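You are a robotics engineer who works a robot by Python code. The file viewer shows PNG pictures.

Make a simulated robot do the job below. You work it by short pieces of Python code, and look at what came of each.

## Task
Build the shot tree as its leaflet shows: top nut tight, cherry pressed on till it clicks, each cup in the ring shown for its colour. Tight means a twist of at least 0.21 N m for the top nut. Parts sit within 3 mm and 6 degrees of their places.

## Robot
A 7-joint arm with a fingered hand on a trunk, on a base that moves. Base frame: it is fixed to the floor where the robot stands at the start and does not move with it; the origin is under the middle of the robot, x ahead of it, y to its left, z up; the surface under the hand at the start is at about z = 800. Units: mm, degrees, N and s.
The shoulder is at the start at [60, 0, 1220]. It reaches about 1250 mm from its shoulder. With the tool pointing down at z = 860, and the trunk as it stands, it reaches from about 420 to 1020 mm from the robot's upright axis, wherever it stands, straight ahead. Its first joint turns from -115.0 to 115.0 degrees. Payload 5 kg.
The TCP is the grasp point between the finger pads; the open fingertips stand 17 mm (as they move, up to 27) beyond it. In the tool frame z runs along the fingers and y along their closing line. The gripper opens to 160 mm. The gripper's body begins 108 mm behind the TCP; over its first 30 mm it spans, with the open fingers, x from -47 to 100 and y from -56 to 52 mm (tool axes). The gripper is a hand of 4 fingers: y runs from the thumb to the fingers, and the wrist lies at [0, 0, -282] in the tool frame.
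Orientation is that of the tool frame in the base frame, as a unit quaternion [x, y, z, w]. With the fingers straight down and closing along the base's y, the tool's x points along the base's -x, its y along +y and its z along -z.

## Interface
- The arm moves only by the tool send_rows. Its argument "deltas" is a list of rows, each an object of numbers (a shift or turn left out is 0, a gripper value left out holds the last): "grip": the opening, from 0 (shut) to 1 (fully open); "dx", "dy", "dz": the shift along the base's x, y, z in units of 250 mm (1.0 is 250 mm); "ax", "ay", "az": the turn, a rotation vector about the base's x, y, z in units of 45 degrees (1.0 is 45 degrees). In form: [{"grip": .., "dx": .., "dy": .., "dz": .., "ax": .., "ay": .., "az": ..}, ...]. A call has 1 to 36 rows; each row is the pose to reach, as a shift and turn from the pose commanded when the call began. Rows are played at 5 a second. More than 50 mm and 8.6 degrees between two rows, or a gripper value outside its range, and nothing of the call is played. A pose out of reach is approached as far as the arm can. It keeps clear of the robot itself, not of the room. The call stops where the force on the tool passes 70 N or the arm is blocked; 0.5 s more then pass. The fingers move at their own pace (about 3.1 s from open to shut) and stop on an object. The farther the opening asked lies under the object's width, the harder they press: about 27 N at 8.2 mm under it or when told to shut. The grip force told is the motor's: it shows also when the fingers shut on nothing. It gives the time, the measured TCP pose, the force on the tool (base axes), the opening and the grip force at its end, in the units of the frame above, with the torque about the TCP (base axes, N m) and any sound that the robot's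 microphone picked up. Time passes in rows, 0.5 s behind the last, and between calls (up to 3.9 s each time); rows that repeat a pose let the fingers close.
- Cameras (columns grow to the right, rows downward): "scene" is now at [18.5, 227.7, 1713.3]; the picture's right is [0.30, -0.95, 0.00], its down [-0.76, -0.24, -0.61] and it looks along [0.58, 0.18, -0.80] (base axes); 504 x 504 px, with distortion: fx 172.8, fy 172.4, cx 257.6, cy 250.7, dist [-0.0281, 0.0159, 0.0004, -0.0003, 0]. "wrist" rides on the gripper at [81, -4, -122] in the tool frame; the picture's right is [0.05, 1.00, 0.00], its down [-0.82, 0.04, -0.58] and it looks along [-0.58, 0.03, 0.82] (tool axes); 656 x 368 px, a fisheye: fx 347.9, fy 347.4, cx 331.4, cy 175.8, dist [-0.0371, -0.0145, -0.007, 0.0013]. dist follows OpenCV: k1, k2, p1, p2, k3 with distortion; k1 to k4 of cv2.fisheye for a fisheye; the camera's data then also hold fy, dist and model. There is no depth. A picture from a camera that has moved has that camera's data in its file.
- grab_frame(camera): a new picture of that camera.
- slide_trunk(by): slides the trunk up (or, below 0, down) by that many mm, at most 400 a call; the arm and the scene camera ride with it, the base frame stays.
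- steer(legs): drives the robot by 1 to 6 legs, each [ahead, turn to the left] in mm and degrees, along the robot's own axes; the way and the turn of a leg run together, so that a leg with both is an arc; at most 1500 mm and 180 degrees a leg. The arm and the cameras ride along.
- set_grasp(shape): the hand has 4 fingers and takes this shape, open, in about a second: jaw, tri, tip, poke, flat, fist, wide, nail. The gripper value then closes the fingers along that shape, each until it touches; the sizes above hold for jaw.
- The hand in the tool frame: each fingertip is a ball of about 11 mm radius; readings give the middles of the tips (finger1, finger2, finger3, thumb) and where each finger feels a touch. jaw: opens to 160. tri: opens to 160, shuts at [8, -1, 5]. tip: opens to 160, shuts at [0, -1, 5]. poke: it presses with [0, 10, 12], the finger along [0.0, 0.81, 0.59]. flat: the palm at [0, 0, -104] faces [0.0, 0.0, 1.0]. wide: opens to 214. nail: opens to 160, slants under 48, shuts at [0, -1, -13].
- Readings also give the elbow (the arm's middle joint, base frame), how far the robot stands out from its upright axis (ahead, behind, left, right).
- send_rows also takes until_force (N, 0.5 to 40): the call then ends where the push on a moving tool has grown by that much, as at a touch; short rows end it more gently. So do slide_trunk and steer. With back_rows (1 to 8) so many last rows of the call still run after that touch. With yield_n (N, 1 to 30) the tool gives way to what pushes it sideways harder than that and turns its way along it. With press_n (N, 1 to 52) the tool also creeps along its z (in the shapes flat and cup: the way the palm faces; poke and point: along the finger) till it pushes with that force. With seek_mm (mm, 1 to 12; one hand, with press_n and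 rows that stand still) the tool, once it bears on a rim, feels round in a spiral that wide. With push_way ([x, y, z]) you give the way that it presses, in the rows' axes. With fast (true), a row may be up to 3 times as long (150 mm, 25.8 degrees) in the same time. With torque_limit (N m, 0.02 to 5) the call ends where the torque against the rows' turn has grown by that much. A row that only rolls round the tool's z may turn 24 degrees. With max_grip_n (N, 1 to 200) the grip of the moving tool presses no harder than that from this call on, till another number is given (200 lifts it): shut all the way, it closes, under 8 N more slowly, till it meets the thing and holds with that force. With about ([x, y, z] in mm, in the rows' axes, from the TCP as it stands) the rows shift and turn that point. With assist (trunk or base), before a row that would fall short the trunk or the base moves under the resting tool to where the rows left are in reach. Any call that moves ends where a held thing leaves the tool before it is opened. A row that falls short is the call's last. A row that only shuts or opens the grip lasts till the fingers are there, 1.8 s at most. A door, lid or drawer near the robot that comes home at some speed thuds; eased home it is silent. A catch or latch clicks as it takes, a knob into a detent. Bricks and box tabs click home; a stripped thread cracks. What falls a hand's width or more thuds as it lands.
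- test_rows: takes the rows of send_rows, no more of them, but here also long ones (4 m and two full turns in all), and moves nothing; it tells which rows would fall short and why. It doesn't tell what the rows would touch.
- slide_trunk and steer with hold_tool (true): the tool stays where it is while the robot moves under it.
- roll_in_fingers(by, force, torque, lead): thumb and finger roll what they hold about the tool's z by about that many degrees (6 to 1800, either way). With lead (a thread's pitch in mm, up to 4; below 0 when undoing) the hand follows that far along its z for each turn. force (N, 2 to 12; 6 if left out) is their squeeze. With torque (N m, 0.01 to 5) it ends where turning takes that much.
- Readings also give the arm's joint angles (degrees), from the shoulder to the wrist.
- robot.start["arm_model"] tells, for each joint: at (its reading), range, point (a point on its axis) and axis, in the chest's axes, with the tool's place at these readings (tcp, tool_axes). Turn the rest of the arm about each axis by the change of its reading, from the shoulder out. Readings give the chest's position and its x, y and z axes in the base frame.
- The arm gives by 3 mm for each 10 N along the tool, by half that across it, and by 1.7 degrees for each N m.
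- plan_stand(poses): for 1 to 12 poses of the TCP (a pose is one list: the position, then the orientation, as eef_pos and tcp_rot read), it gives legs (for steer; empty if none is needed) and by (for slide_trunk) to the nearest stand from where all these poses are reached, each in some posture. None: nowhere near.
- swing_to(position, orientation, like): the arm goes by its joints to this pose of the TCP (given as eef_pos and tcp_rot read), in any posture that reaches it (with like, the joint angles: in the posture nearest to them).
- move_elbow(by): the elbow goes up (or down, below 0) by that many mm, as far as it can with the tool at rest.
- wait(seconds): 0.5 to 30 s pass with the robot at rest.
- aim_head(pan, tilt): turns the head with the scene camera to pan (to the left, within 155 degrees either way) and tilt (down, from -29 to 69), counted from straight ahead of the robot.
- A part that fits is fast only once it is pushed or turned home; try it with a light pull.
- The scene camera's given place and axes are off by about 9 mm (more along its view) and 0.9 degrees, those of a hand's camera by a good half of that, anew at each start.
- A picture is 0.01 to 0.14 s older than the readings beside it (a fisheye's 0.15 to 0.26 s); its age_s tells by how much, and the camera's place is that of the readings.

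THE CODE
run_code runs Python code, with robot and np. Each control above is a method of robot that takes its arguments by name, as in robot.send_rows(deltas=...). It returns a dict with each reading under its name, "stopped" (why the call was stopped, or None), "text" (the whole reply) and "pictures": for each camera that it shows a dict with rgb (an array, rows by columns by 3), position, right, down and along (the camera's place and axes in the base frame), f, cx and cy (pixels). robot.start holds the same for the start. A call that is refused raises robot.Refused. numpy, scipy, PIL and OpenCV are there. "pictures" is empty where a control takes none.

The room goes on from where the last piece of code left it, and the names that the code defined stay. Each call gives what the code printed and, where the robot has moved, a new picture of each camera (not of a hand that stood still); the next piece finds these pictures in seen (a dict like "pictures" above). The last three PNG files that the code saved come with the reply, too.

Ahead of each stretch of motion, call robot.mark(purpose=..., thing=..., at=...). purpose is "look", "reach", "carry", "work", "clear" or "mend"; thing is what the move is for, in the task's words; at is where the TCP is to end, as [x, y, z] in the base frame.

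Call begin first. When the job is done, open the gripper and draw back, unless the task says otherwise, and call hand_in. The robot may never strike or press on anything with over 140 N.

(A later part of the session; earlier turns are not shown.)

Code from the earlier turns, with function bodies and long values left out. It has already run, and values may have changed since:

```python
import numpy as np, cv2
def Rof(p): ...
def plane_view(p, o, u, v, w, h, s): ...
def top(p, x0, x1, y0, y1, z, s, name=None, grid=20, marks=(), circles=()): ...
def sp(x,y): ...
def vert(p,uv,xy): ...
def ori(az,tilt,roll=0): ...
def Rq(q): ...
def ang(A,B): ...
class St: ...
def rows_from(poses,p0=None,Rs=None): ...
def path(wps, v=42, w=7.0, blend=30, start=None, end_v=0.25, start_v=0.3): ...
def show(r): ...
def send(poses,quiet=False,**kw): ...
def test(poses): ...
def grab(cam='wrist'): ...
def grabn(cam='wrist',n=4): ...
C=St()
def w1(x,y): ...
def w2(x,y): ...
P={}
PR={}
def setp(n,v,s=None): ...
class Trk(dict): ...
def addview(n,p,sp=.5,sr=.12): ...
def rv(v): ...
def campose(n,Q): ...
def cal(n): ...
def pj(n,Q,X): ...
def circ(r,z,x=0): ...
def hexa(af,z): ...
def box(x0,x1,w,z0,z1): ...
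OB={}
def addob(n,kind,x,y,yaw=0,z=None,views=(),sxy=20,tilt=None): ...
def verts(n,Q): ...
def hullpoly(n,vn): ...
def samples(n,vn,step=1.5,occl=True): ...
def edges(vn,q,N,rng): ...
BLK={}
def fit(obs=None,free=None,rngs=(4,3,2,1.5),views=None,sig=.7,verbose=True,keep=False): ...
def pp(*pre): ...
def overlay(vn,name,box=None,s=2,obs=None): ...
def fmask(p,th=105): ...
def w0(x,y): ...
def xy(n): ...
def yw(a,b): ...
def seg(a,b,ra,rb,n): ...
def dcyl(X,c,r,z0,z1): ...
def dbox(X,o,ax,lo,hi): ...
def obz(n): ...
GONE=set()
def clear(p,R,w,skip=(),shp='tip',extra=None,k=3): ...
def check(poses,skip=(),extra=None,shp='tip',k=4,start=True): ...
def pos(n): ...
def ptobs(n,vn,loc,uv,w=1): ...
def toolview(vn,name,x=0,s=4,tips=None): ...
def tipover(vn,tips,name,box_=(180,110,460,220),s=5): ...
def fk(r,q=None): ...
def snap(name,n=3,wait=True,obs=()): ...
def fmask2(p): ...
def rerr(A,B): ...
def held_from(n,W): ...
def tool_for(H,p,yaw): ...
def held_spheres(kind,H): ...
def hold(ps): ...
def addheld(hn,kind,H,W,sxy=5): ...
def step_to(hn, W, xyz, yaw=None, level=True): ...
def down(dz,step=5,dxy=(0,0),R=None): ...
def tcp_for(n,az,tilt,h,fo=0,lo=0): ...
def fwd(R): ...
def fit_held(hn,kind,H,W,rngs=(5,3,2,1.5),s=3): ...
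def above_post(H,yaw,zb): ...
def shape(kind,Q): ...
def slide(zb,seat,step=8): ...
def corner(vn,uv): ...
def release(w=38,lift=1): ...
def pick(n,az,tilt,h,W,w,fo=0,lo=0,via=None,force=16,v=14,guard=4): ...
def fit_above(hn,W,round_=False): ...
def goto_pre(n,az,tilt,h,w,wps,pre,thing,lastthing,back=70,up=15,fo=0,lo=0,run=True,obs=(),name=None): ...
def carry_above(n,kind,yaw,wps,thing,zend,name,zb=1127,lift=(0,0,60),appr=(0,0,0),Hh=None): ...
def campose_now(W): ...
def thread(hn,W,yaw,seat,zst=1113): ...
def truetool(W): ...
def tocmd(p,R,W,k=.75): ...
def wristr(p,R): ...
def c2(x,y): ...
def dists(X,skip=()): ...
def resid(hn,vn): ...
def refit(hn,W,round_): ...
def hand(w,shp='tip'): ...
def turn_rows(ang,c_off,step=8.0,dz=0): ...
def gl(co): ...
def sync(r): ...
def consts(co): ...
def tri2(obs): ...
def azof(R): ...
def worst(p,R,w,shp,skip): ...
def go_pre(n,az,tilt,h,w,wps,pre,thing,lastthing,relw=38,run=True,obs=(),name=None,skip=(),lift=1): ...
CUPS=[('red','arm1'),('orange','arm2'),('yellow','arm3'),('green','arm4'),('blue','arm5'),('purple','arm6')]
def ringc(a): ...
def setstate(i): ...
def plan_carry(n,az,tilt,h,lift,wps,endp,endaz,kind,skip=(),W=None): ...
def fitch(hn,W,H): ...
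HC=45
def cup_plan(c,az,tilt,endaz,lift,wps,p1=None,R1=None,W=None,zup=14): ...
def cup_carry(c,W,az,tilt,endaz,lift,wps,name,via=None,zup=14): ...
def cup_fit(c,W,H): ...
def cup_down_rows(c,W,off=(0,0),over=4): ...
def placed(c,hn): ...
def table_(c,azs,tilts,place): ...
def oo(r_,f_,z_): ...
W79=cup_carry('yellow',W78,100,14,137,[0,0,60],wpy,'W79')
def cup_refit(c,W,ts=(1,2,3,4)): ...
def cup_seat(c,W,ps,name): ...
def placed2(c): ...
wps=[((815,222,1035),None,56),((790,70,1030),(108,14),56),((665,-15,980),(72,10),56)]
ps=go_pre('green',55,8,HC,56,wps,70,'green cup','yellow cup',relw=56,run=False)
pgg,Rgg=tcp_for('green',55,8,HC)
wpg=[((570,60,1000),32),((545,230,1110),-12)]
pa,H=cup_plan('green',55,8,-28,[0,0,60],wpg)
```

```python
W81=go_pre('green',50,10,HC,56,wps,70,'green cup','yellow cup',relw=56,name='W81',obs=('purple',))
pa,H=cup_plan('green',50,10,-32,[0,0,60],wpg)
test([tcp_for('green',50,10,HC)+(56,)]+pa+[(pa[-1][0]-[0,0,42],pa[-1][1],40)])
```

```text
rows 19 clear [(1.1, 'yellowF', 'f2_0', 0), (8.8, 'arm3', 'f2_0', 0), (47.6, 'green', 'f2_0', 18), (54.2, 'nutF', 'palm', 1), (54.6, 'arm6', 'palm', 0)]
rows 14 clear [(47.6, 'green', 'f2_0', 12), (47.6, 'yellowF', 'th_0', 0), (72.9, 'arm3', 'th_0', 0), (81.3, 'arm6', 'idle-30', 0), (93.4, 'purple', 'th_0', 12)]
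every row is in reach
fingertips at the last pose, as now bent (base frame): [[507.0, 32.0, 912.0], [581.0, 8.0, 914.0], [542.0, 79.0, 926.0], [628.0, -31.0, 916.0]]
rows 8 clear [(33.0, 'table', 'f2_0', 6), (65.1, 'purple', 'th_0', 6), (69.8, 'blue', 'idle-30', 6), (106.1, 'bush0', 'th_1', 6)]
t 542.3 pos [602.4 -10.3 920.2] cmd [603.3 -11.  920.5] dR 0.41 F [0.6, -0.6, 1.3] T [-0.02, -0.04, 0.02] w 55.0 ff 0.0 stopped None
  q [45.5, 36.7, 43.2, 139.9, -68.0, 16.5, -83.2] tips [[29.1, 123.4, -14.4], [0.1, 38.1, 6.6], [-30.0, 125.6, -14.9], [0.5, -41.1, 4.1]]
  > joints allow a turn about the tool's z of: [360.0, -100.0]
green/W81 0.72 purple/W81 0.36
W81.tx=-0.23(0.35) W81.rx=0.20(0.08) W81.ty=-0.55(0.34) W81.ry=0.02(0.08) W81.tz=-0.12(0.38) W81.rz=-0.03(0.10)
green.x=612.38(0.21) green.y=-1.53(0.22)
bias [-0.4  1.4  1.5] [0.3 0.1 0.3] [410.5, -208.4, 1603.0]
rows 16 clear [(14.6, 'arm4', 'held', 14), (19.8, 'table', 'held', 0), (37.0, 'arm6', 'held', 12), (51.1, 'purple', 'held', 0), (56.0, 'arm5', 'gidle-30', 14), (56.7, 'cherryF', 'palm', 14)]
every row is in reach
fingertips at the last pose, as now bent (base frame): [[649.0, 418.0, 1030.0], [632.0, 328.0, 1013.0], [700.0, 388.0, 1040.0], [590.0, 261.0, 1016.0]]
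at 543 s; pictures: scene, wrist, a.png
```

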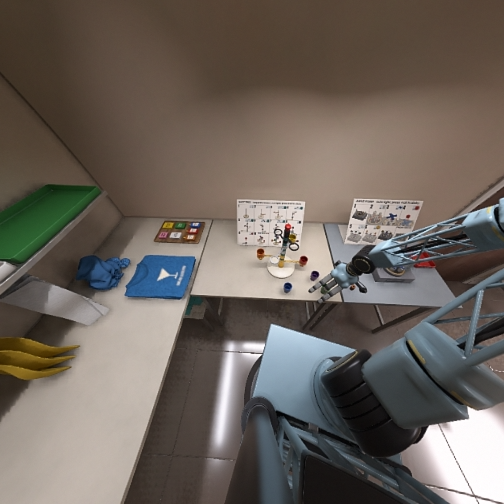

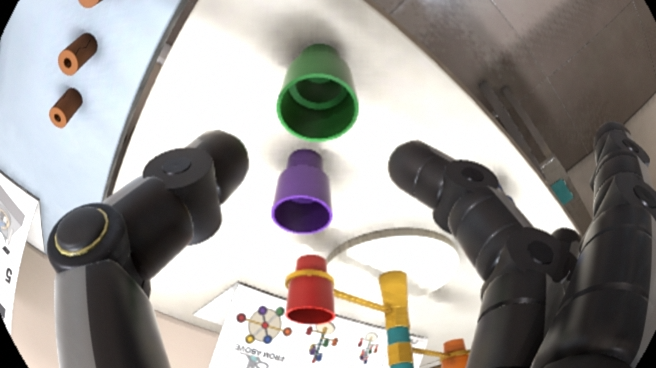

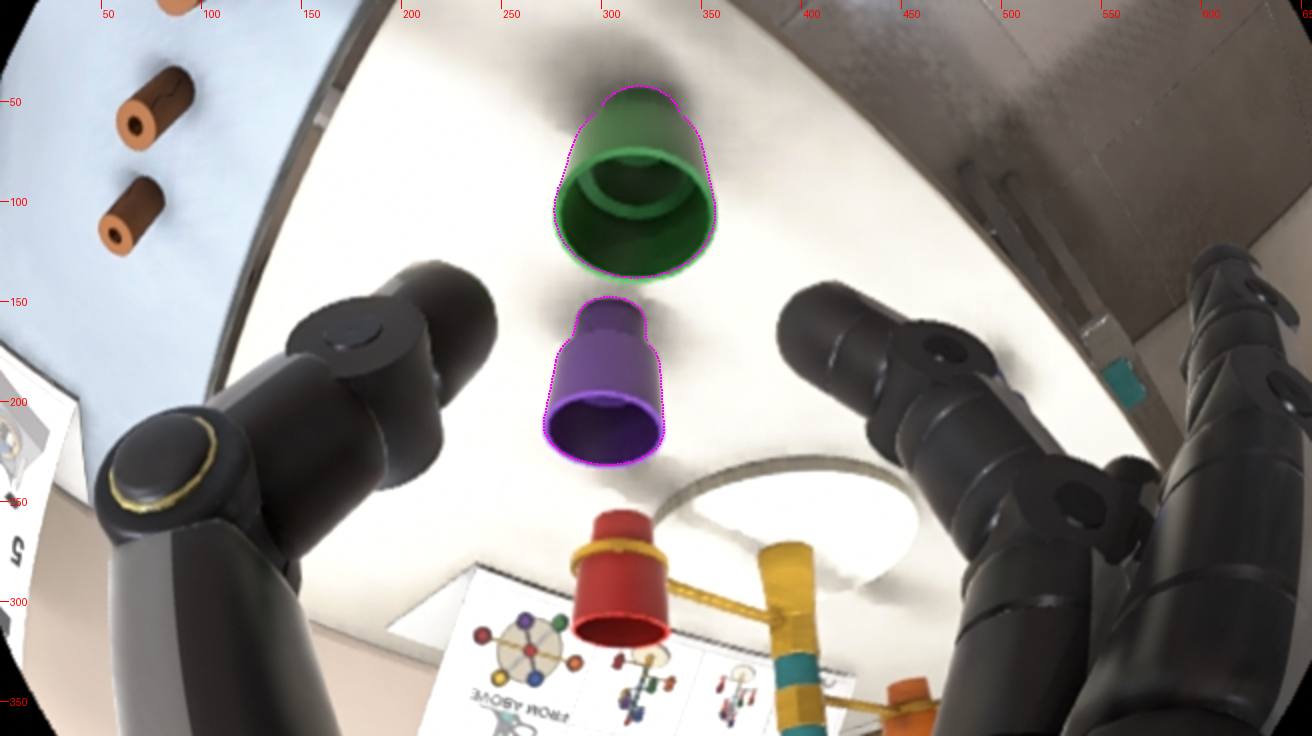

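```python
W82=cup_carry('green',W81,50,10,-32,[0,0,60],wpg,'W82')
if W82 is not None: cup_refit('green',W82)
```

```text
t 546.2 pos [612.3  -3.9 850. ] cmd [612.   -2.4 850.7] dR 0.07 F [0.0, 0.0, -0.1] T [-0.02, 0.03, 0.03] w 55.0 ff 0.0 stopped None
  q [33.5, 43.5, 30.5, 137.5, -99.1, 12.0, -52.1] tips [[29.1, 123.4, -14.4], [0.1, 38.1, 6.6], [-30.0, 125.6, -14.9], [0.5, -41.1, 4.1]]
  > joints allow a turn about the tool's z of: [230.0, -180.0]
rows 17 clear [(13.8, 'arm4', 'held', 15), (17.6, 'table', 'held', 0), (36.8, 'arm6', 'held', 13), (51.0, 'purple', 'held', 0), (54.9, 'arm5', 'gidle-30', 15), (56.4, 'cherryF', 'palm', 15)]
t 547.8 pos [612.1  -3.8 850.2] cmd [612.   -2.4 850.7] dR 0.07 F [0.0, 0.8, -0.4] T [0.01, -0.03, 0.03] w 38.0 ff 8.9 stopped None
  q [33.5, 43.5, 30.6, 137.6, -99.2, 12.1, -52.0] tips [[29.8, 111.4, -5.2], [-0.3, 29.4, 5.5], [-30.2, 112.8, -4.8], [-0.3, -31.9, 4.1]]
  > mean force: [-0.17, -0.2, 0.12]
  > touch: [-, [1.2, 20.6, 4.8], -, [-2.6, -21.5, 3.5]]
  > joints allow a turn about the tool's z of: [230.0, -180.0]
t 551.7 pos [ 611.3  296.5 1060.6] cmd [ 611.8  295.9 1061.5] dR 0.21 F [-0.2, 0.2, -0.5] T [0.0, 0.01, -0.01] w 38.1 ff 8.9 stopped None
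  q [-0.5, 25.2, 44.7, 123.5, -41.7, 43.1, 16.7] tips [[29.6, 95.6, 3.7], [-0.3, 29.4, 5.5], [-30.3, 95.4, 4.0], [-0.3, -31.9, 4.1]]
  > touch: [-, [0.7, 20.8, 5.0], -, [-1.2, -22.9, 3.8]]
  > joints allow a turn about the tool's z of: [250.0, -210.0]
arm4/W82 0.50 h82/W82 0.59
arm4.x=707.90(0.23) arm4.y=265.03(0.33) arm4.a=162.45(0.20) arm4.z=994.13(0.46)
h82.x=614.88(0.23) h82.y=296.81(0.25) h82.z=1012.63(0.29) h82.u=-0.26(0.47) h82.v=-1.09(0.51)
ring [613.  295.1 998.8] cup off [ 1.9  1.8 13.9]
cup axis at the pinch, in tool [-0.2 -0.2  4.4]
167.0 [613.7, 297.7, 1015.2, 0.6, -0.6]
166.0 [613.7, 297.7, 1015.2, 0.5, -0.7]
166.0 [613.7, 297.7, 1015.2, 0.6, -0.6]
163.8 [613.7, 297.7, 1015.2, 0.5, -0.7]
131.1 [614.9, 296.8, 1012.7, -0.3, -1.1]
129.9 [614.9, 296.8, 1012.7, -0.2, -1.1]
cup off [ 0.8  2.7 16.4]
in tool [ 0.2 -0.4  1.7]
at 552 s; pictures: scene, wrist, a.png
```

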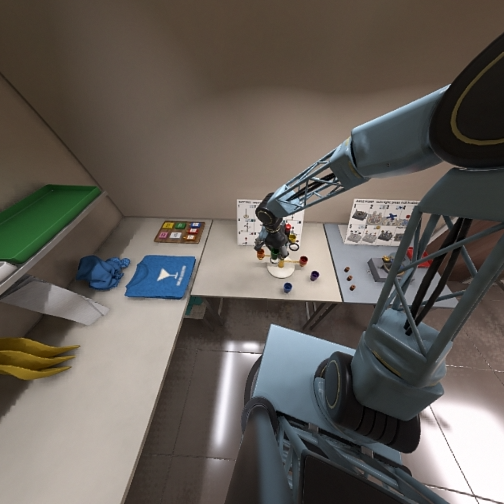

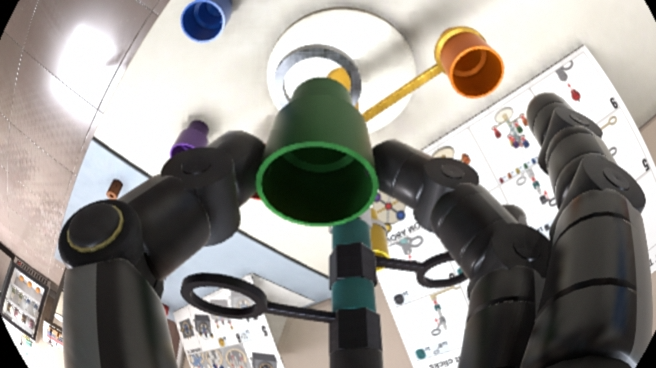

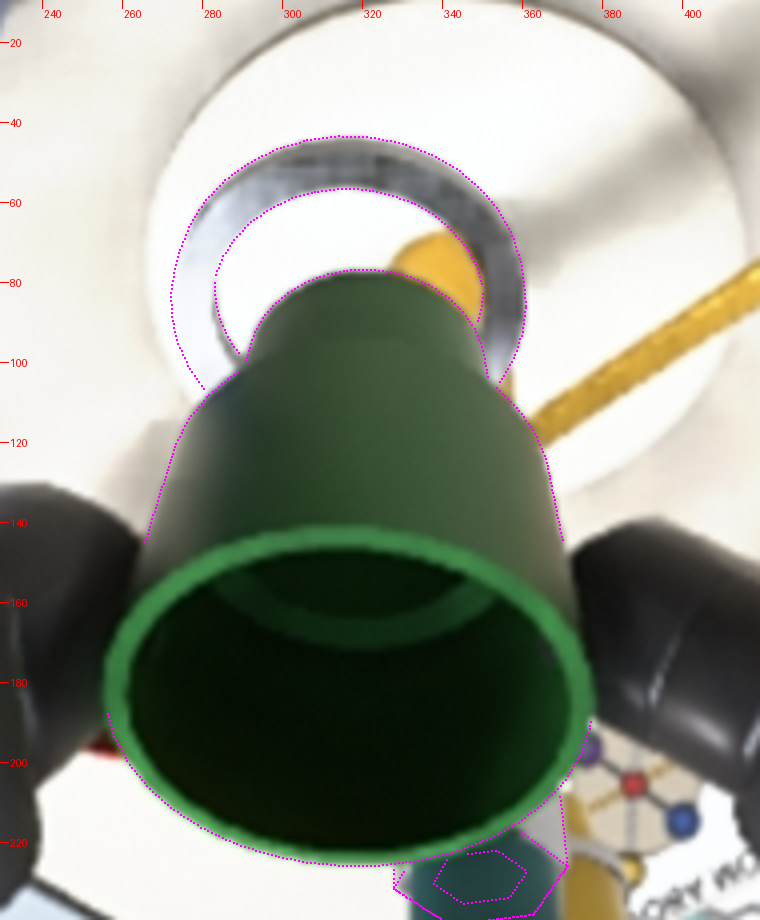

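```python
ps=cup_down_rows('green',W82,off=(-0.7,0.6),over=4);test(ps)
W83=cup_seat('green',W82,ps,'W83')
```

```text
every row is in reach
fingertips at the last pose, as now bent (base frame): [[637.0, 390.0, 1005.0], [627.0, 318.0, 1009.0], [687.0, 358.0, 1015.0], [594.0, 267.0, 1011.0]]
t 555.0 pos [ 611.   295.8 1019.1] cmd [ 611.   295.8 1019.1] dR 0.00 F [-0.9, 0.4, 1.1] T [-0.01, -0.04, -0.02] w 38.1 ff 8.8 stopped stopped in row 11: the force on the tool changed by as much as was asked; the commanded pose now lies on the row's line, as far along as the tool got
  q [-3.5, 29.1, 41.6, 124.3, -46.9, 41.0, 21.5] tips [[29.6, 95.6, 3.7], [-0.3, 29.4, 5.5], [-30.3, 95.4, 4.0], [-0.3, -31.9, 4.1]]
  > touch: [-, [0.2, 20.8, 5.3], -, [-1.1, -22.4, 3.5]]
  > joints allow a turn about the tool's z of: [250.0, -210.0]
  > stopped in row 11: the force on the tool changed by as much as was asked; the commanded pose now lies on the row's line, as far along as the tool got
r83/W83 0.93
h83/W83 0.48
h83.x=609.34(0.24) h83.y=296.11(0.26) h83.z=974.93(0.32) h83.u=-0.41(0.49) h83.v=-0.63(0.58)
seat error [-4.1  2.6  2.5] vs model ring [-3.6  1.1  2. ] F [0.48, 0.18, 0.83]
at 556 s; pictures: scene, wrist, a.png
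```

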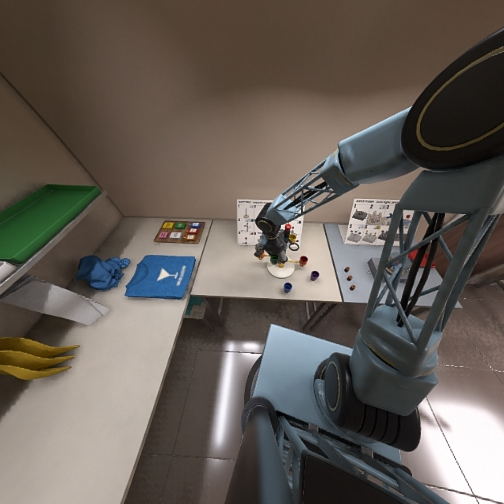

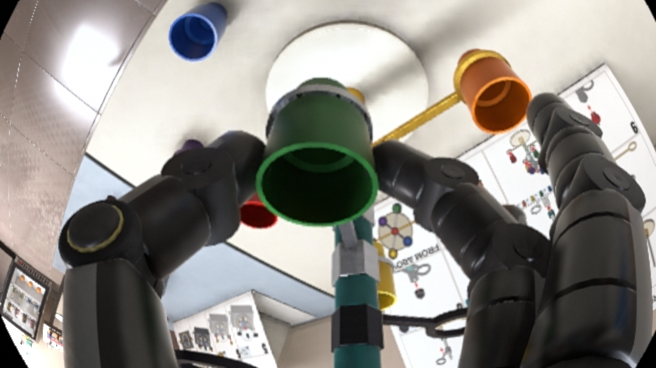

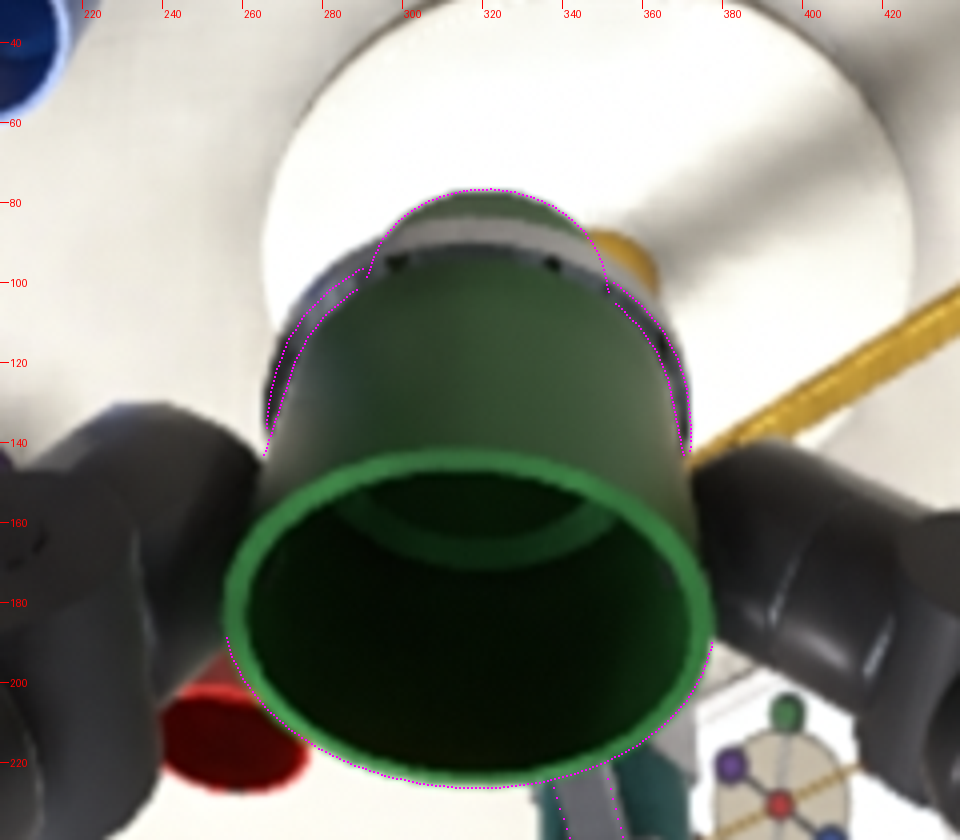

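```python
P['arm4.a']=162.3;placed2('green')
table_('blue',range(-70,50,10),(5,12,20),False)
table_('blue',range(-170,-60,10),(5,12,20),True)
table_('purple',range(-180,-90,10),(5,12,20),False)
table_('purple',range(0,90,10),(5,12,20),False)
```

```text
blue      5   4 arm4     -1 greenF   -6 greenF    0 greenF    8 greenF   -4 greenF   -7 greenF    2 greenF   12 arm4     23 arm4     29 arm6     23 arm6   
blue     12  -2 arm4     -5 greenF   -4 greenF    5 greenF    1 greenF   -6 greenF   -3 greenF    8 greenF   20 arm4     27 table    27 table    27 table  
blue     20  -6 greenF   -5 greenF    2 greenF    5 arm4     -4 greenF   -7 greenF    0 greenF   15 greenF   23 table    23 table    23 table    23 table  
            -70         -60         -50         -40         -30         -20         -10           0          10          20          30          40        
blueF     5  16 cherryF  23 cherryF  26 cherryF  27 cherryF  26 cherryF  24 cherryF  21 cherryF  15 cherryF  11 cherryF   9 cherryF   2 nutF   
blueF    12  26 nutF     37 cherryF  40 cherryF  42 cherryF  41 cherryF  38 cherryF  34 cherryF  28 cherryF  22 cherryF  19 cherryF   9 nutF   
blueF    20  33 nutF     42 nutF     48 nutF     53 nutF     50 nutF     45 nutF     39 nutF     34 nutF     28 s5       22 s5       14 arm6   
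            -170         -160         -150         -140         -130         -120         -110         -100         -90         -80         -70        
purple    5  15 redF     25 redF     30 table    30 table    30 table    30 table    30 table    30 table    25 redF   
purple   12   8 redF     18 redF     27 table    27 table    27 table    27 table    27 table    27 table    17 redF   
purple   20   0 redF     10 redF     19 redF     23 table    21 redF     20 redF     18 arm6      3 arm6     -9 arm6   
            -180         -170         -160         -150         -140         -130         -120         -110         -100        
purple    5  -6 redF      8 redF     20 blue     17 blue     26 blue     20 blue     20 blue     30 table    30 table  
purple   12  -3 redF     12 redF     19 blue     16 blue     27 table    21 blue     23 blue     27 table    27 table  
purple   20  -2 redF     13 redF     18 blue     16 blue     23 table    22 blue     23 table    23 table    23 table  
              0          10          20          30          40          50          60          70          80
at 556 s; pictures: none, as the robot has not moved
```

```python
wps=[((598,304,1070),None,56),((535,275,1075),(-5,8),56),((528,190,1000),(25,10),56)]
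ps=go_pre('blue',25,14,HC,56,wps,66,'blue cup','green cup',relw=56,run=False)
for p_,R_,g_ in ps: print(p_,clear(p_,R_,g_,k=2))
pgb,Rgb=tcp_for('blue',25,14,HC)
wpb=[((552,180,1010),15),((575,215,1190),-30),((690,305,1262),-80),((765,328,1200),-112)]
pa,H=cup_plan('blue',25,14,-122,[-3,-5,60],wpb)
print(len(pa))
for p_,R_,g_ in pa: print(p_,clear(p_,R_,40,skip=('blue',),shp='grip',extra=held_spheres('cup',H),k=2))
test(ps[2::3]+[(pgb,Rgb,56)]+pa+[(pa[-1][0]-[0,0,42],pa[-1][1],40)])
```

```text
rows 16 clear [(0.8, 'greenF', 'f2_0', 0), (6.7, 'arm4', 'f2_0', 0), (43.6, 'blue', 'f2_0', 15), (46.2, 'arm6', 'th_1', 0), (53.3, 'nutF', 'palm', 0)]
rows 11 clear [(31.6, 'greenF', 'f2_0', 0), (43.6, 'blue', 'f2_0', 9), (58.3, 'arm4', 'idle-30', 9), (64.9, 'arm6', 'palm', 7), (97.1, 'table', 'f2_0', 9)]
every row is in reach
fingertips at the last pose, as now bent (base frame): [[477.0, 263.0, 905.0], [532.0, 216.0, 910.0], [530.0, 288.0, 919.0], [557.0, 161.0, 912.0]]
rows 8 clear [(33.0, 'table', 'f2_0', 6), (52.5, 'arm4', 'palm', 4), (55.3, 'greenF', 'palm', 4), (71.3, 'arm6', 'palm', 1)]
[ 611.   295.8 1019.6] [(6.7, 'greenF', 'f2_0'), (10.7, 'arm4', 'f2_0')]
[ 611.   295.8 1020.1] [(6.7, 'greenF', 'f2_0'), (11.1, 'arm4', 'f2_0')]
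[ 607.9  297.8 1032. ] [(6.9, 'greenF', 'f2_0'), (20.8, 'arm4', 'f2_0')]
[ 602.   301.1 1053.3] [(13.7, 'greenF', 'f2_0'), (40.6, 'arm4', 'f2_0')]
[ 589.3  299.3 1068.2] [(24.4, 'greenF', 'f2_0'), (54.5, 'arm4', 'f2_0')]
[ 570.9  291.5 1072.2] [(29.6, 'greenF', 'f2_0'), (59.2, 'arm4', 'f2_0')]
[ 554.1  283.1 1072.8] [(37.5, 'greenF', 'f2_0'), (64.1, 'arm4', 'f2_0')]
[ 541.2  271.9 1069. ] [(44.9, 'greenF', 'f2_0'), (67.2, 'arm4', 'f2_0')]
[ 534.2  258.3 1060. ] [(49.3, 'greenF', 'f2_0'), (66.4, 'arm4', 'f2_0')]
[ 532.2  240.6 1044.7] [(53.3, 'greenF', 'f2_0'), (62.8, 'arm4', 'f2_0')]
[ 530.6  221.  1027.4] [(64.5, 'greenF', 'f2_0'), (66.0, 'arm4', 'f2_0')]
[ 529.9  201.5 1004.9] [(66.5, 'greenF', 'idle-30'), (72.8, 'arm6', 'palm')]
[532.4 191.5 977.6] [(66.1, 'arm6', 'palm'), (67.3, 'greenF', 'idle-30')]
[537.5 190.5 948.2] [(62.2, 'arm4', 'idle-30'), (63.8, 'greenF', 'idle-30')]
[541.7 190.6 925.7] [(53.5, 'blue', 'f2_0'), (58.8, 'arm4', 'idle-30')]
[543.5 190.7 915.5] [(43.6, 'blue', 'f2_0'), (58.3, 'arm4', 'idle-30')]
rows 27 clear [(9.8, 'greenF', 'gidle-30', 5), (14.6, 'arm5', 'held', 25), (18.9, 'table', 'held', 0), (19.8, 'arm4', 'gidle-30', 4), (31.4, 'cherryF', 'gidle-30', 12), (38.2, 'nutF', 'held', 24)]
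27
[557.7 196.1 862.4] [(10.9, 'table', 'held'), (51.1, 'arm4', 'palm')]
[556.5 194.2 886. ] [(34.5, 'table', 'held'), (50.7, 'arm4', 'idle-30')]
[554.9 190.6 922.3] [(43.8, 'arm4', 'gidle-30'), (46.5, 'greenF', 'gidle-30')]
[553.7 186.3 958.6] [(33.4, 'arm4', 'gidle-30'), (36.2, 'greenF', 'gidle-30')]
[553.2 183.4 991.7] [(22.8, 'arm4', 'gidle-30'), (25.1, 'greenF', 'gidle-30')]
[ 554.6  184.3 1023.9] [(14.2, 'greenF', 'gidle-30'), (25.2, 'arm4', 'gidle-30')]
[ 557.8  188.9 1055.6] [(17.5, 'greenF', 'gidle-30'), (49.0, 'arm4', 'gidle-30')]
[ 561.5  194.5 1084.4] [(44.4, 'greenF', 'gidle-30'), (45.2, 'arm6', 'held')]
[ 565.2  200.1 1113.3] [(41.2, 'arm6', 'held'), (67.1, 'greenF', 'gidle30')]
[ 568.9  205.7 1142.1] [(43.2, 'arm6', 'held'), (57.1, 'cherryF', 'gidle-30')]
[ 573.8  211.8 1166.6] [(43.2, 'cherryF', 'gidle-30'), (49.9, 'arm6', 'held')]
[ 583.1  220.5 1186.6] [(34.5, 'cherryF', 'gidle-30'), (56.3, 'nutF', 'gidle-30')]
[ 596.9  232.  1202.6] [(31.8, 'cherryF', 'gidle-30'), (64.0, 'nutF', 'gidle-30')]
[ 613.8  245.4 1214.3] [(35.4, 'cherryF', 'gidle-30'), (73.8, 'nutF', 'gidle-30')]
[ 630.4  258.4 1224.7] [(47.5, 'cherryF', 'gidle-30'), (65.2, 'nutF', 'held')]
[ 647.   271.3 1235.1] [(40.2, 'cherryF', 'held'), (62.8, 'nutF', 'held')]
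[ 663.5  284.1 1245.1] [(37.5, 'cherryF', 'held'), (66.7, 'nutF', 'held')]
[ 679.9  295.3 1250.1] [(35.9, 'cherryF', 'held'), (69.8, 'nutF', 'held')]
[ 696.6  304.5 1248.9] [(34.9, 'cherryF', 'held'), (68.6, 'nutF', 'held')]
[ 713.6  311.9 1241.4] [(35.3, 'cherryF', 'held'), (63.0, 'nutF', 'held')]
[ 730.7  317.5 1228.4] [(33.7, 'cherryF', 'held'), (55.1, 'nutF', 'held')]
[ 748.5  322.7 1211.9] [(41.2, 'cherryF', 'held'), (51.5, 'nutF', 'held')]
[ 760.5  324.7 1190.4] [(44.8, 'cherryF', 'held'), (50.3, 'nutF', 'held')]
[ 764.2  322.6 1164.9] [(45.3, 'cherryF', 'held'), (45.4, 'nutF', 'held')]
[ 763.5  317.9 1134.4] [(40.2, 'nutF', 'held'), (41.1, 'cherryF', 'held')]
[ 763.2  315.9 1114.4] [(23.8, 'arm5', 'held'), (38.2, 'nutF', 'held')]
[ 763.2  315.9 1105.3] [(14.6, 'arm5', 'held'), (38.2, 'nutF', 'held')]
every row is in reach
fingertips at the last pose, as now bent (base frame): [[858.0, 288.0, 1053.0], [786.0, 298.0, 1058.0], [827.0, 238.0, 1067.0], [735.0, 331.0, 1060.0]]
at 556 s; pictures: scene, wrist
```

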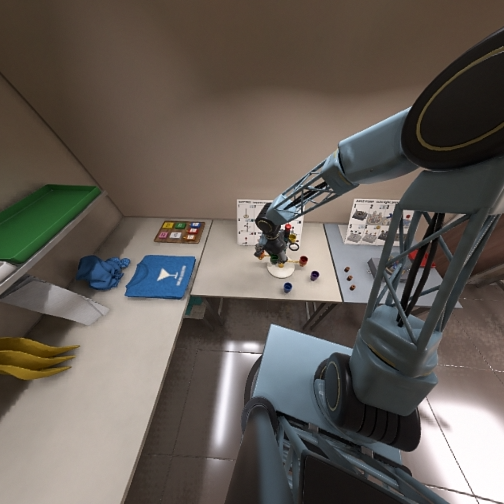

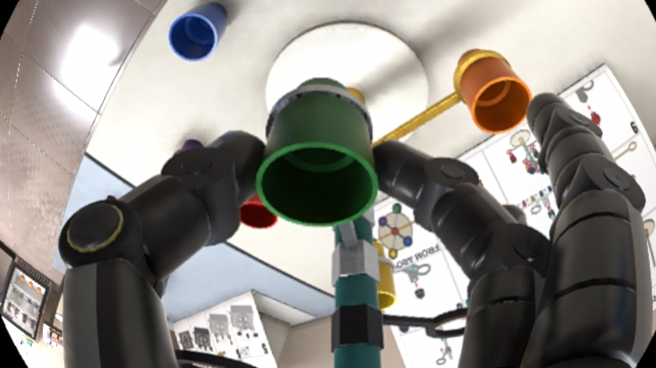

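```python
wps=[((598,304,1078),None,56),((535,275,1080),(-5,8),56),((528,190,1000),(25,10),56)]
W84=go_pre('blue',25,14,HC,56,wps,66,'blue cup','green cup',relw=56,name='W84')
wpb=[((546,160,1060),24),((570,205,1208),-25),((690,308,1272),-80),((768,330,1205),-112)]
pa,H=cup_plan('blue',25,14,-122,[-3,-8,60],wpb)
print(len(pa))
test([tcp_for('blue',25,14,HC)+(56,)]+pa+[(pa[-1][0]-[0,0,42],pa[-1][1],40)])
```

```text
rows 17 clear [(0.8, 'greenF', 'f2_0', 0), (6.7, 'arm4', 'f2_0', 0), (43.6, 'blue', 'f2_0', 16), (46.2, 'arm6', 'th_1', 0), (53.3, 'nutF', 'palm', 0)]
rows 12 clear [(35.0, 'greenF', 'f2_0', 0), (43.6, 'blue', 'f2_0', 10), (58.3, 'arm4', 'idle-30', 10), (62.9, 'arm6', 'th_0', 0), (95.9, 'cherryF', 'palm', 0)]
every row is in reach
fingertips at the last pose, as now bent (base frame): [[477.0, 263.0, 905.0], [532.0, 216.0, 910.0], [530.0, 288.0, 919.0], [557.0, 161.0, 912.0]]
rows 8 clear [(33.0, 'table', 'f2_0', 6), (52.5, 'arm4', 'palm', 4), (55.3, 'greenF', 'palm', 4), (71.3, 'arm6', 'palm', 1)]
t 561.0 pos [545.4 189.2 914.8] cmd [543.5 190.7 915.5] dR 0.13 F [0.2, -0.8, 0.7] T [0.03, -0.03, -0.05] w 55.8 ff 0.0 stopped None
  q [9.8, 34.2, 39.7, 146.6, -112.9, 22.1, 18.9] tips [[30.5, 124.7, -15.4], [-0.5, 38.1, 6.0], [-29.9, 124.5, -15.3], [-0.6, -40.4, 4.3]]
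  > joints allow a turn about the tool's z of: [170.0, -240.0]
blue/W84 0.65
W84.tx=0.05(0.37) W84.rx=0.01(0.09) W84.ty=0.10(0.35) W84.ry=0.01(0.10) W84.tz=-0.18(0.41) W84.rz=0.00(0.12)
blue.x=559.55(0.25) blue.y=197.08(0.31)
bias [ 2.2 -0.6  1.8] [-0.   0.2  0.1] [469.9, -25.3, 1611.8]
rows 29 clear [(14.6, 'arm5', 'held', 27), (19.4, 'table', 'held', 0), (38.1, 'nutF', 'held', 26), (39.8, 'arm6', 'held', 27), (39.9, 'cherryF', 'held', 26), (41.3, 'arm4', 'gidle-30', 3)]
29
every row is in reach
fingertips at the last pose, as now bent (base frame): [[886.0, 276.0, 1071.0], [794.0, 293.0, 1058.0], [855.0, 226.0, 1085.0], [728.0, 335.0, 1060.0]]
at 562 s; pictures: scene, wrist, a.png
```

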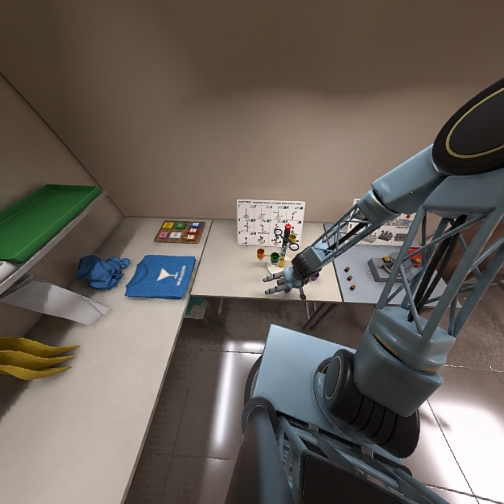

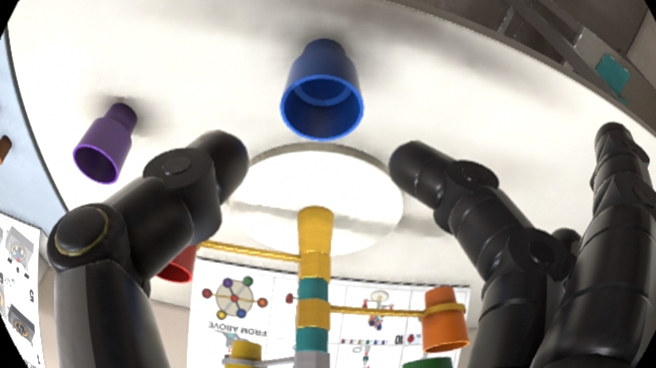

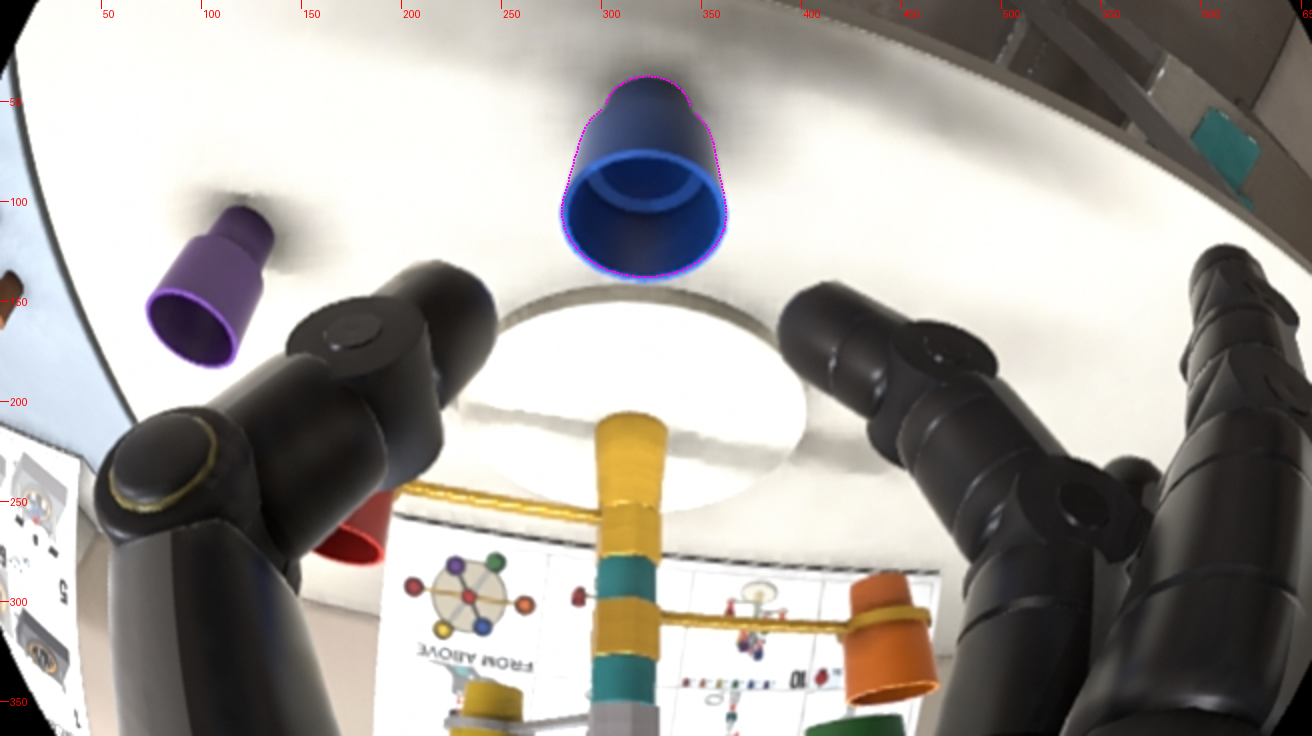

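```python
W85=cup_carry('blue',W84,25,14,-122,[-3,-8,60],wpb,'W85')
if W85 is not None: cup_refit('blue',W85)
```

```text
t 564.7 pos [555.4 195.4 850.5] cmd [556.6 197.5 849.4] dR 0.21 F [0.9, 0.3, -1.1] T [-0.02, -0.01, 0.02] w 55.8 ff 0.1 stopped None
  q [10.3, 47.4, 39.3, 143.6, -124.3, 31.3, 25.5] tips [[30.5, 124.7, -15.4], [-0.5, 38.1, 6.0], [-29.9, 124.5, -15.3], [-0.6, -40.4, 4.3]]
  > joints allow a turn about the tool's z of: [180.0, -240.0]
rows 29 clear [(12.7, 'arm5', 'held', 27), (17.5, 'table', 'held', 0), (37.7, 'nutF', 'held', 26), (39.2, 'arm6', 'held', 27), (39.7, 'cherryF', 'held', 26), (40.9, 's5', 'held', 27)]
t 566.4 pos [555.4 195.5 850.6] cmd [556.6 197.5 849.4] dR 0.21 F [-0.2, 0.4, -0.3] T [0.01, -0.02, 0.01] w 38.0 ff 9.1 stopped None
  q [10.3, 47.4, 39.3, 143.6, -124.3, 31.3, 25.5] tips [[30.2, 107.8, -3.1], [-0.7, 28.6, 5.9], [-30.1, 108.0, -2.7], [-0.1, -30.7, 3.9]]
  > mean force: [0.28, -0.07, 0.2]
  > touch: [-, [-0.9, 21.6, 7.1], -, [0.4, -21.3, 2.8]]
  > joints allow a turn about the tool's z of: [180.0, -240.0]
t 573.3 pos [ 759.6  312.6 1103.2] cmd [ 762.3  316.1 1103.3] dR 0.24 F [0.3, 0.0, -1.3] T [0.02, -0.02, 0.04] w 37.5 ff 9.0 stopped None
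  q [-3.1, 42.4, 41.7, 88.4, -32.4, 74.8, 85.5] tips [[30.0, 94.3, 5.3], [-0.7, 28.6, 5.9], [-29.8, 96.0, 3.9], [-0.1, -30.7, 3.9]]
  > touch: [-, [-1.1, 21.4, 5.3], -, [1.4, -21.3, 3.0]]
  > joints allow a turn about the tool's z of: [160.0, -280.0]
arm5/W85 0.33 h85/W85 0.63
arm5.x=706.25(0.46) arm5.y=264.66(0.49) arm5.a=42.68(0.49) arm5.z=1037.16(0.45)
h85.x=759.03(0.25) h85.y=312.93(0.28) h85.z=1055.92(0.30) h85.u=-1.45(0.66) h85.v=1.48(0.51)
ring [ 761.2  315.4 1041.8] cup off [-2.2 -2.4 14.1]
cup axis at the pinch, in tool [-0.1  0.   3.5]
153.7 [760.0, 314.0, 1058.0, 0.1, -0.3]
150.5 [760.0, 314.0, 1057.9, 0.1, -0.3]
128.2 [759.1, 312.9, 1055.9, -1.5, 1.4]
126.2 [759.0, 312.9, 1055.9, -1.4, 1.5]
123.8 [759.2, 312.9, 1055.9, -1.4, 1.1]
123.8 [759.0, 312.9, 1055.9, -1.5, 1.4]
cup off [-1.2 -1.3 16.2]
in tool [-0.8 -0.3  1.6]
at 574 s; pictures: scene, wrist, a.png
```

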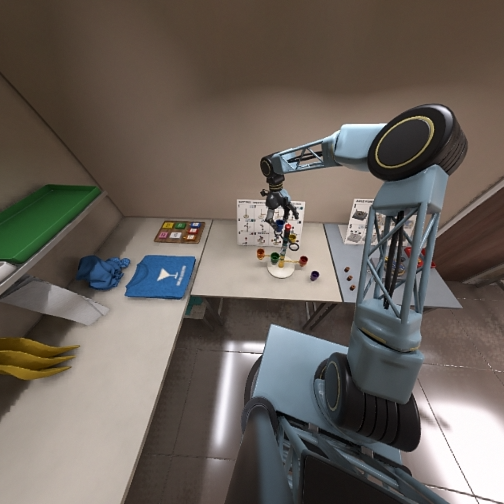

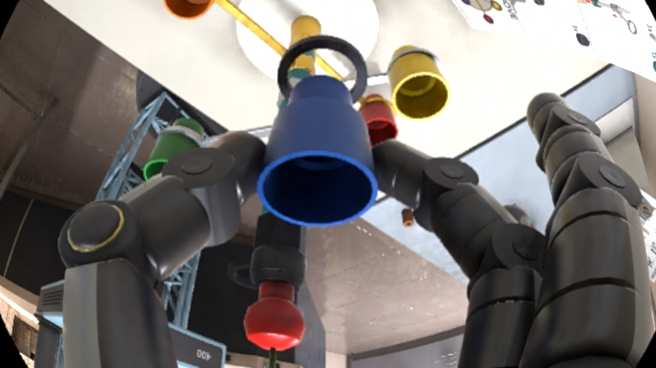

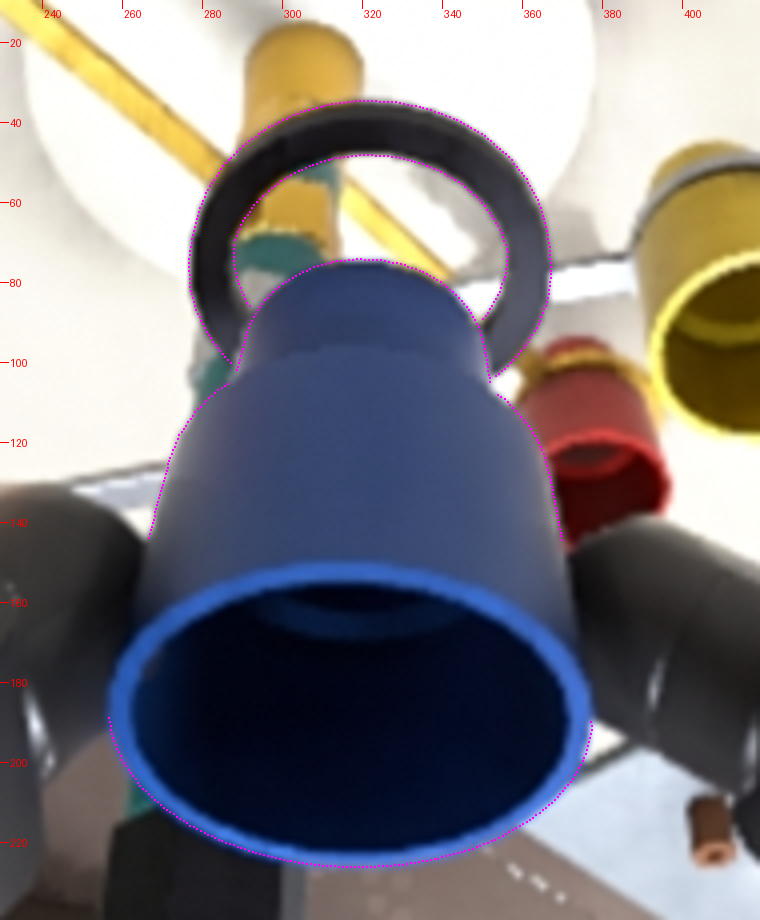

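```python
ps=cup_down_rows('blue',W85,off=(0.3,0.5),over=4);test(ps)
W86=cup_seat('blue',W85,ps,'W86')
```

```text
every row is in reach
fingertips at the last pose, as now bent (base frame): [[859.0, 290.0, 1045.0], [786.0, 300.0, 1052.0], [829.0, 240.0, 1061.0], [737.0, 332.0, 1054.0]]
t 576.4 pos [ 762.6  317.4 1062.9] cmd [ 762.6  317.4 1062.9] dR 0.00 F [0.2, -0.1, 1.9] T [-0.01, 0.05, -0.01] w 37.9 ff 9.4 stopped stopped in row 11: the force on the tool changed by as much as was asked; the commanded pose now lies on the row's line, as far along as the tool got
  q [-3.9, 45.5, 40.9, 88.6, -34.1, 72.6, 86.6] tips [[30.0, 94.3, 5.3], [-0.7, 28.6, 5.9], [-29.8, 96.0, 3.9], [-0.1, -30.7, 3.9]]
  > touch: [-, [-1.1, 20.8, 5.7], -, [0.4, -21.1, 3.1]]
  > joints allow a turn about the tool's z of: [150.0, -280.0]
  > stopped in row 11: the force on the tool changed by as much as was asked; the commanded pose now lies on the row's line, as far along as the tool got
r86/W86 0.56
h86/W86 0.36
h86.x=762.59(0.23) h86.y=316.36(0.25) h86.z=1018.86(0.24) h86.u=-1.21(0.57) h86.v=0.58(0.43)
seat error [1.6 1.4 3. ] vs model ring [1.4 1.  2.9] F [0.06, 0.06, 1.3]
at 577 s; pictures: scene, wrist, a.png
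```

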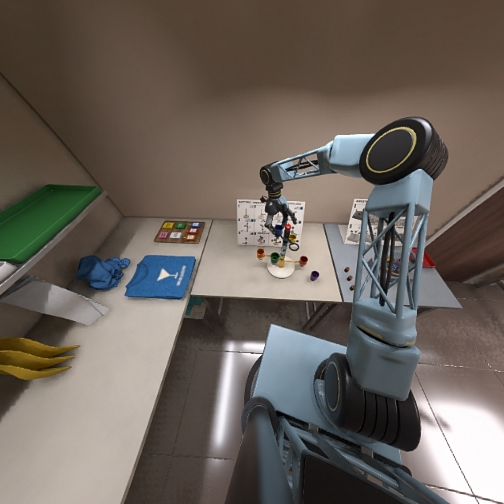

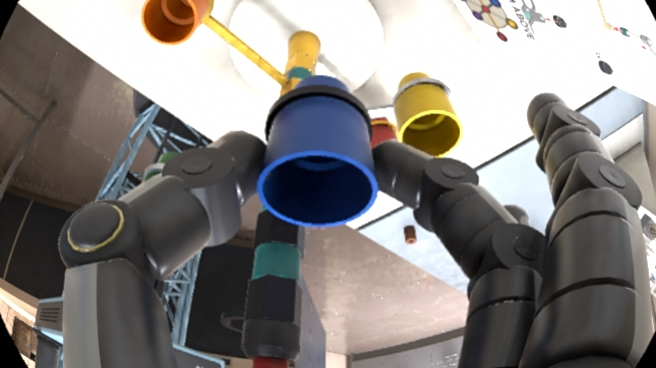

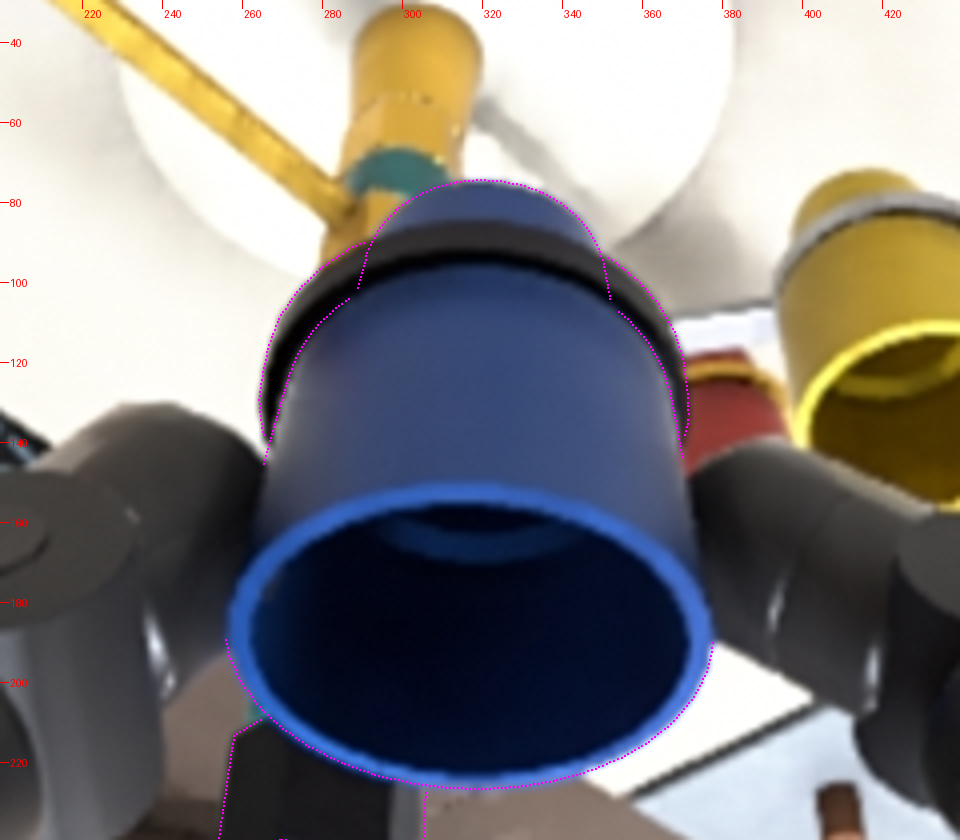

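```python
P['arm5.a']=42.4;placed2('blue')
table_('purple',range(-180,-90,10),(0,6,12),True)
table_('purple',range(10,100,10),(6,12,20),True)
table_('purple',range(-170,-90,10),(0,6,12),False)
table_('purple',range(10,100,10),(6,12,20),False)
```

```text
purpleF   0  29 cherryF  37 nutF     40 cherryF  40 cherryF  40 cherryF  40 cherryF  30 cherryF  18 cherryF   7 cherryF
purpleF   6  22 cherryF  32 cherryF  33 cherryF  33 cherryF  32 cherryF  32 cherryF  24 cherryF  13 cherryF   1 cherryF
purpleF  12  16 cherryF  26 cherryF  27 cherryF  26 cherryF  25 cherryF  25 cherryF  18 cherryF   6 cherryF  -4 cherryF
            -180         -170         -160         -150         -140         -130         -120         -110         -100        
purpleF   6  25 cherryF  37 cherryF  47 cherryF  55 nutF     49 nutF     44 nutF     38 nutF     31 nutF     23 nutF   
purpleF  12  31 cherryF  42 cherryF  50 nutF     55 nutF     49 nutF     44 nutF     38 nutF     31 nutF     24 nutF   
purpleF  20  38 cherryF  44 nutF     50 nutF     55 nutF     50 nutF     44 nutF     38 nutF     31 nutF     25 nutF   
             10          20          30          40          50          60          70          80          90        
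purple    0  30 redF     33 table    33 table    33 table    33 table    33 table    33 table    30 redF   
purple    6  24 redF     30 table    30 table    30 table    30 table    30 table    30 table    24 redF   
purple   12  18 redF     27 table    27 table    27 table    27 table    27 table    27 table    17 redF   
            -170         -160         -150         -140         -130         -120         -110         -100        
purple    6   8 redF     22 redF     30 table    30 table    30 table    30 table    30 table    30 table    30 table  
purple   12  12 redF     27 redF     27 table    27 table    27 table    27 table    27 table    27 table    27 table  
purple   20  13 redF     23 table    23 table    23 table    23 table    23 table    23 table    23 table    23 table  
             10          20          30          40          50          60          70          80          90
at 577 s; pictures: none, as the robot has not moved
```

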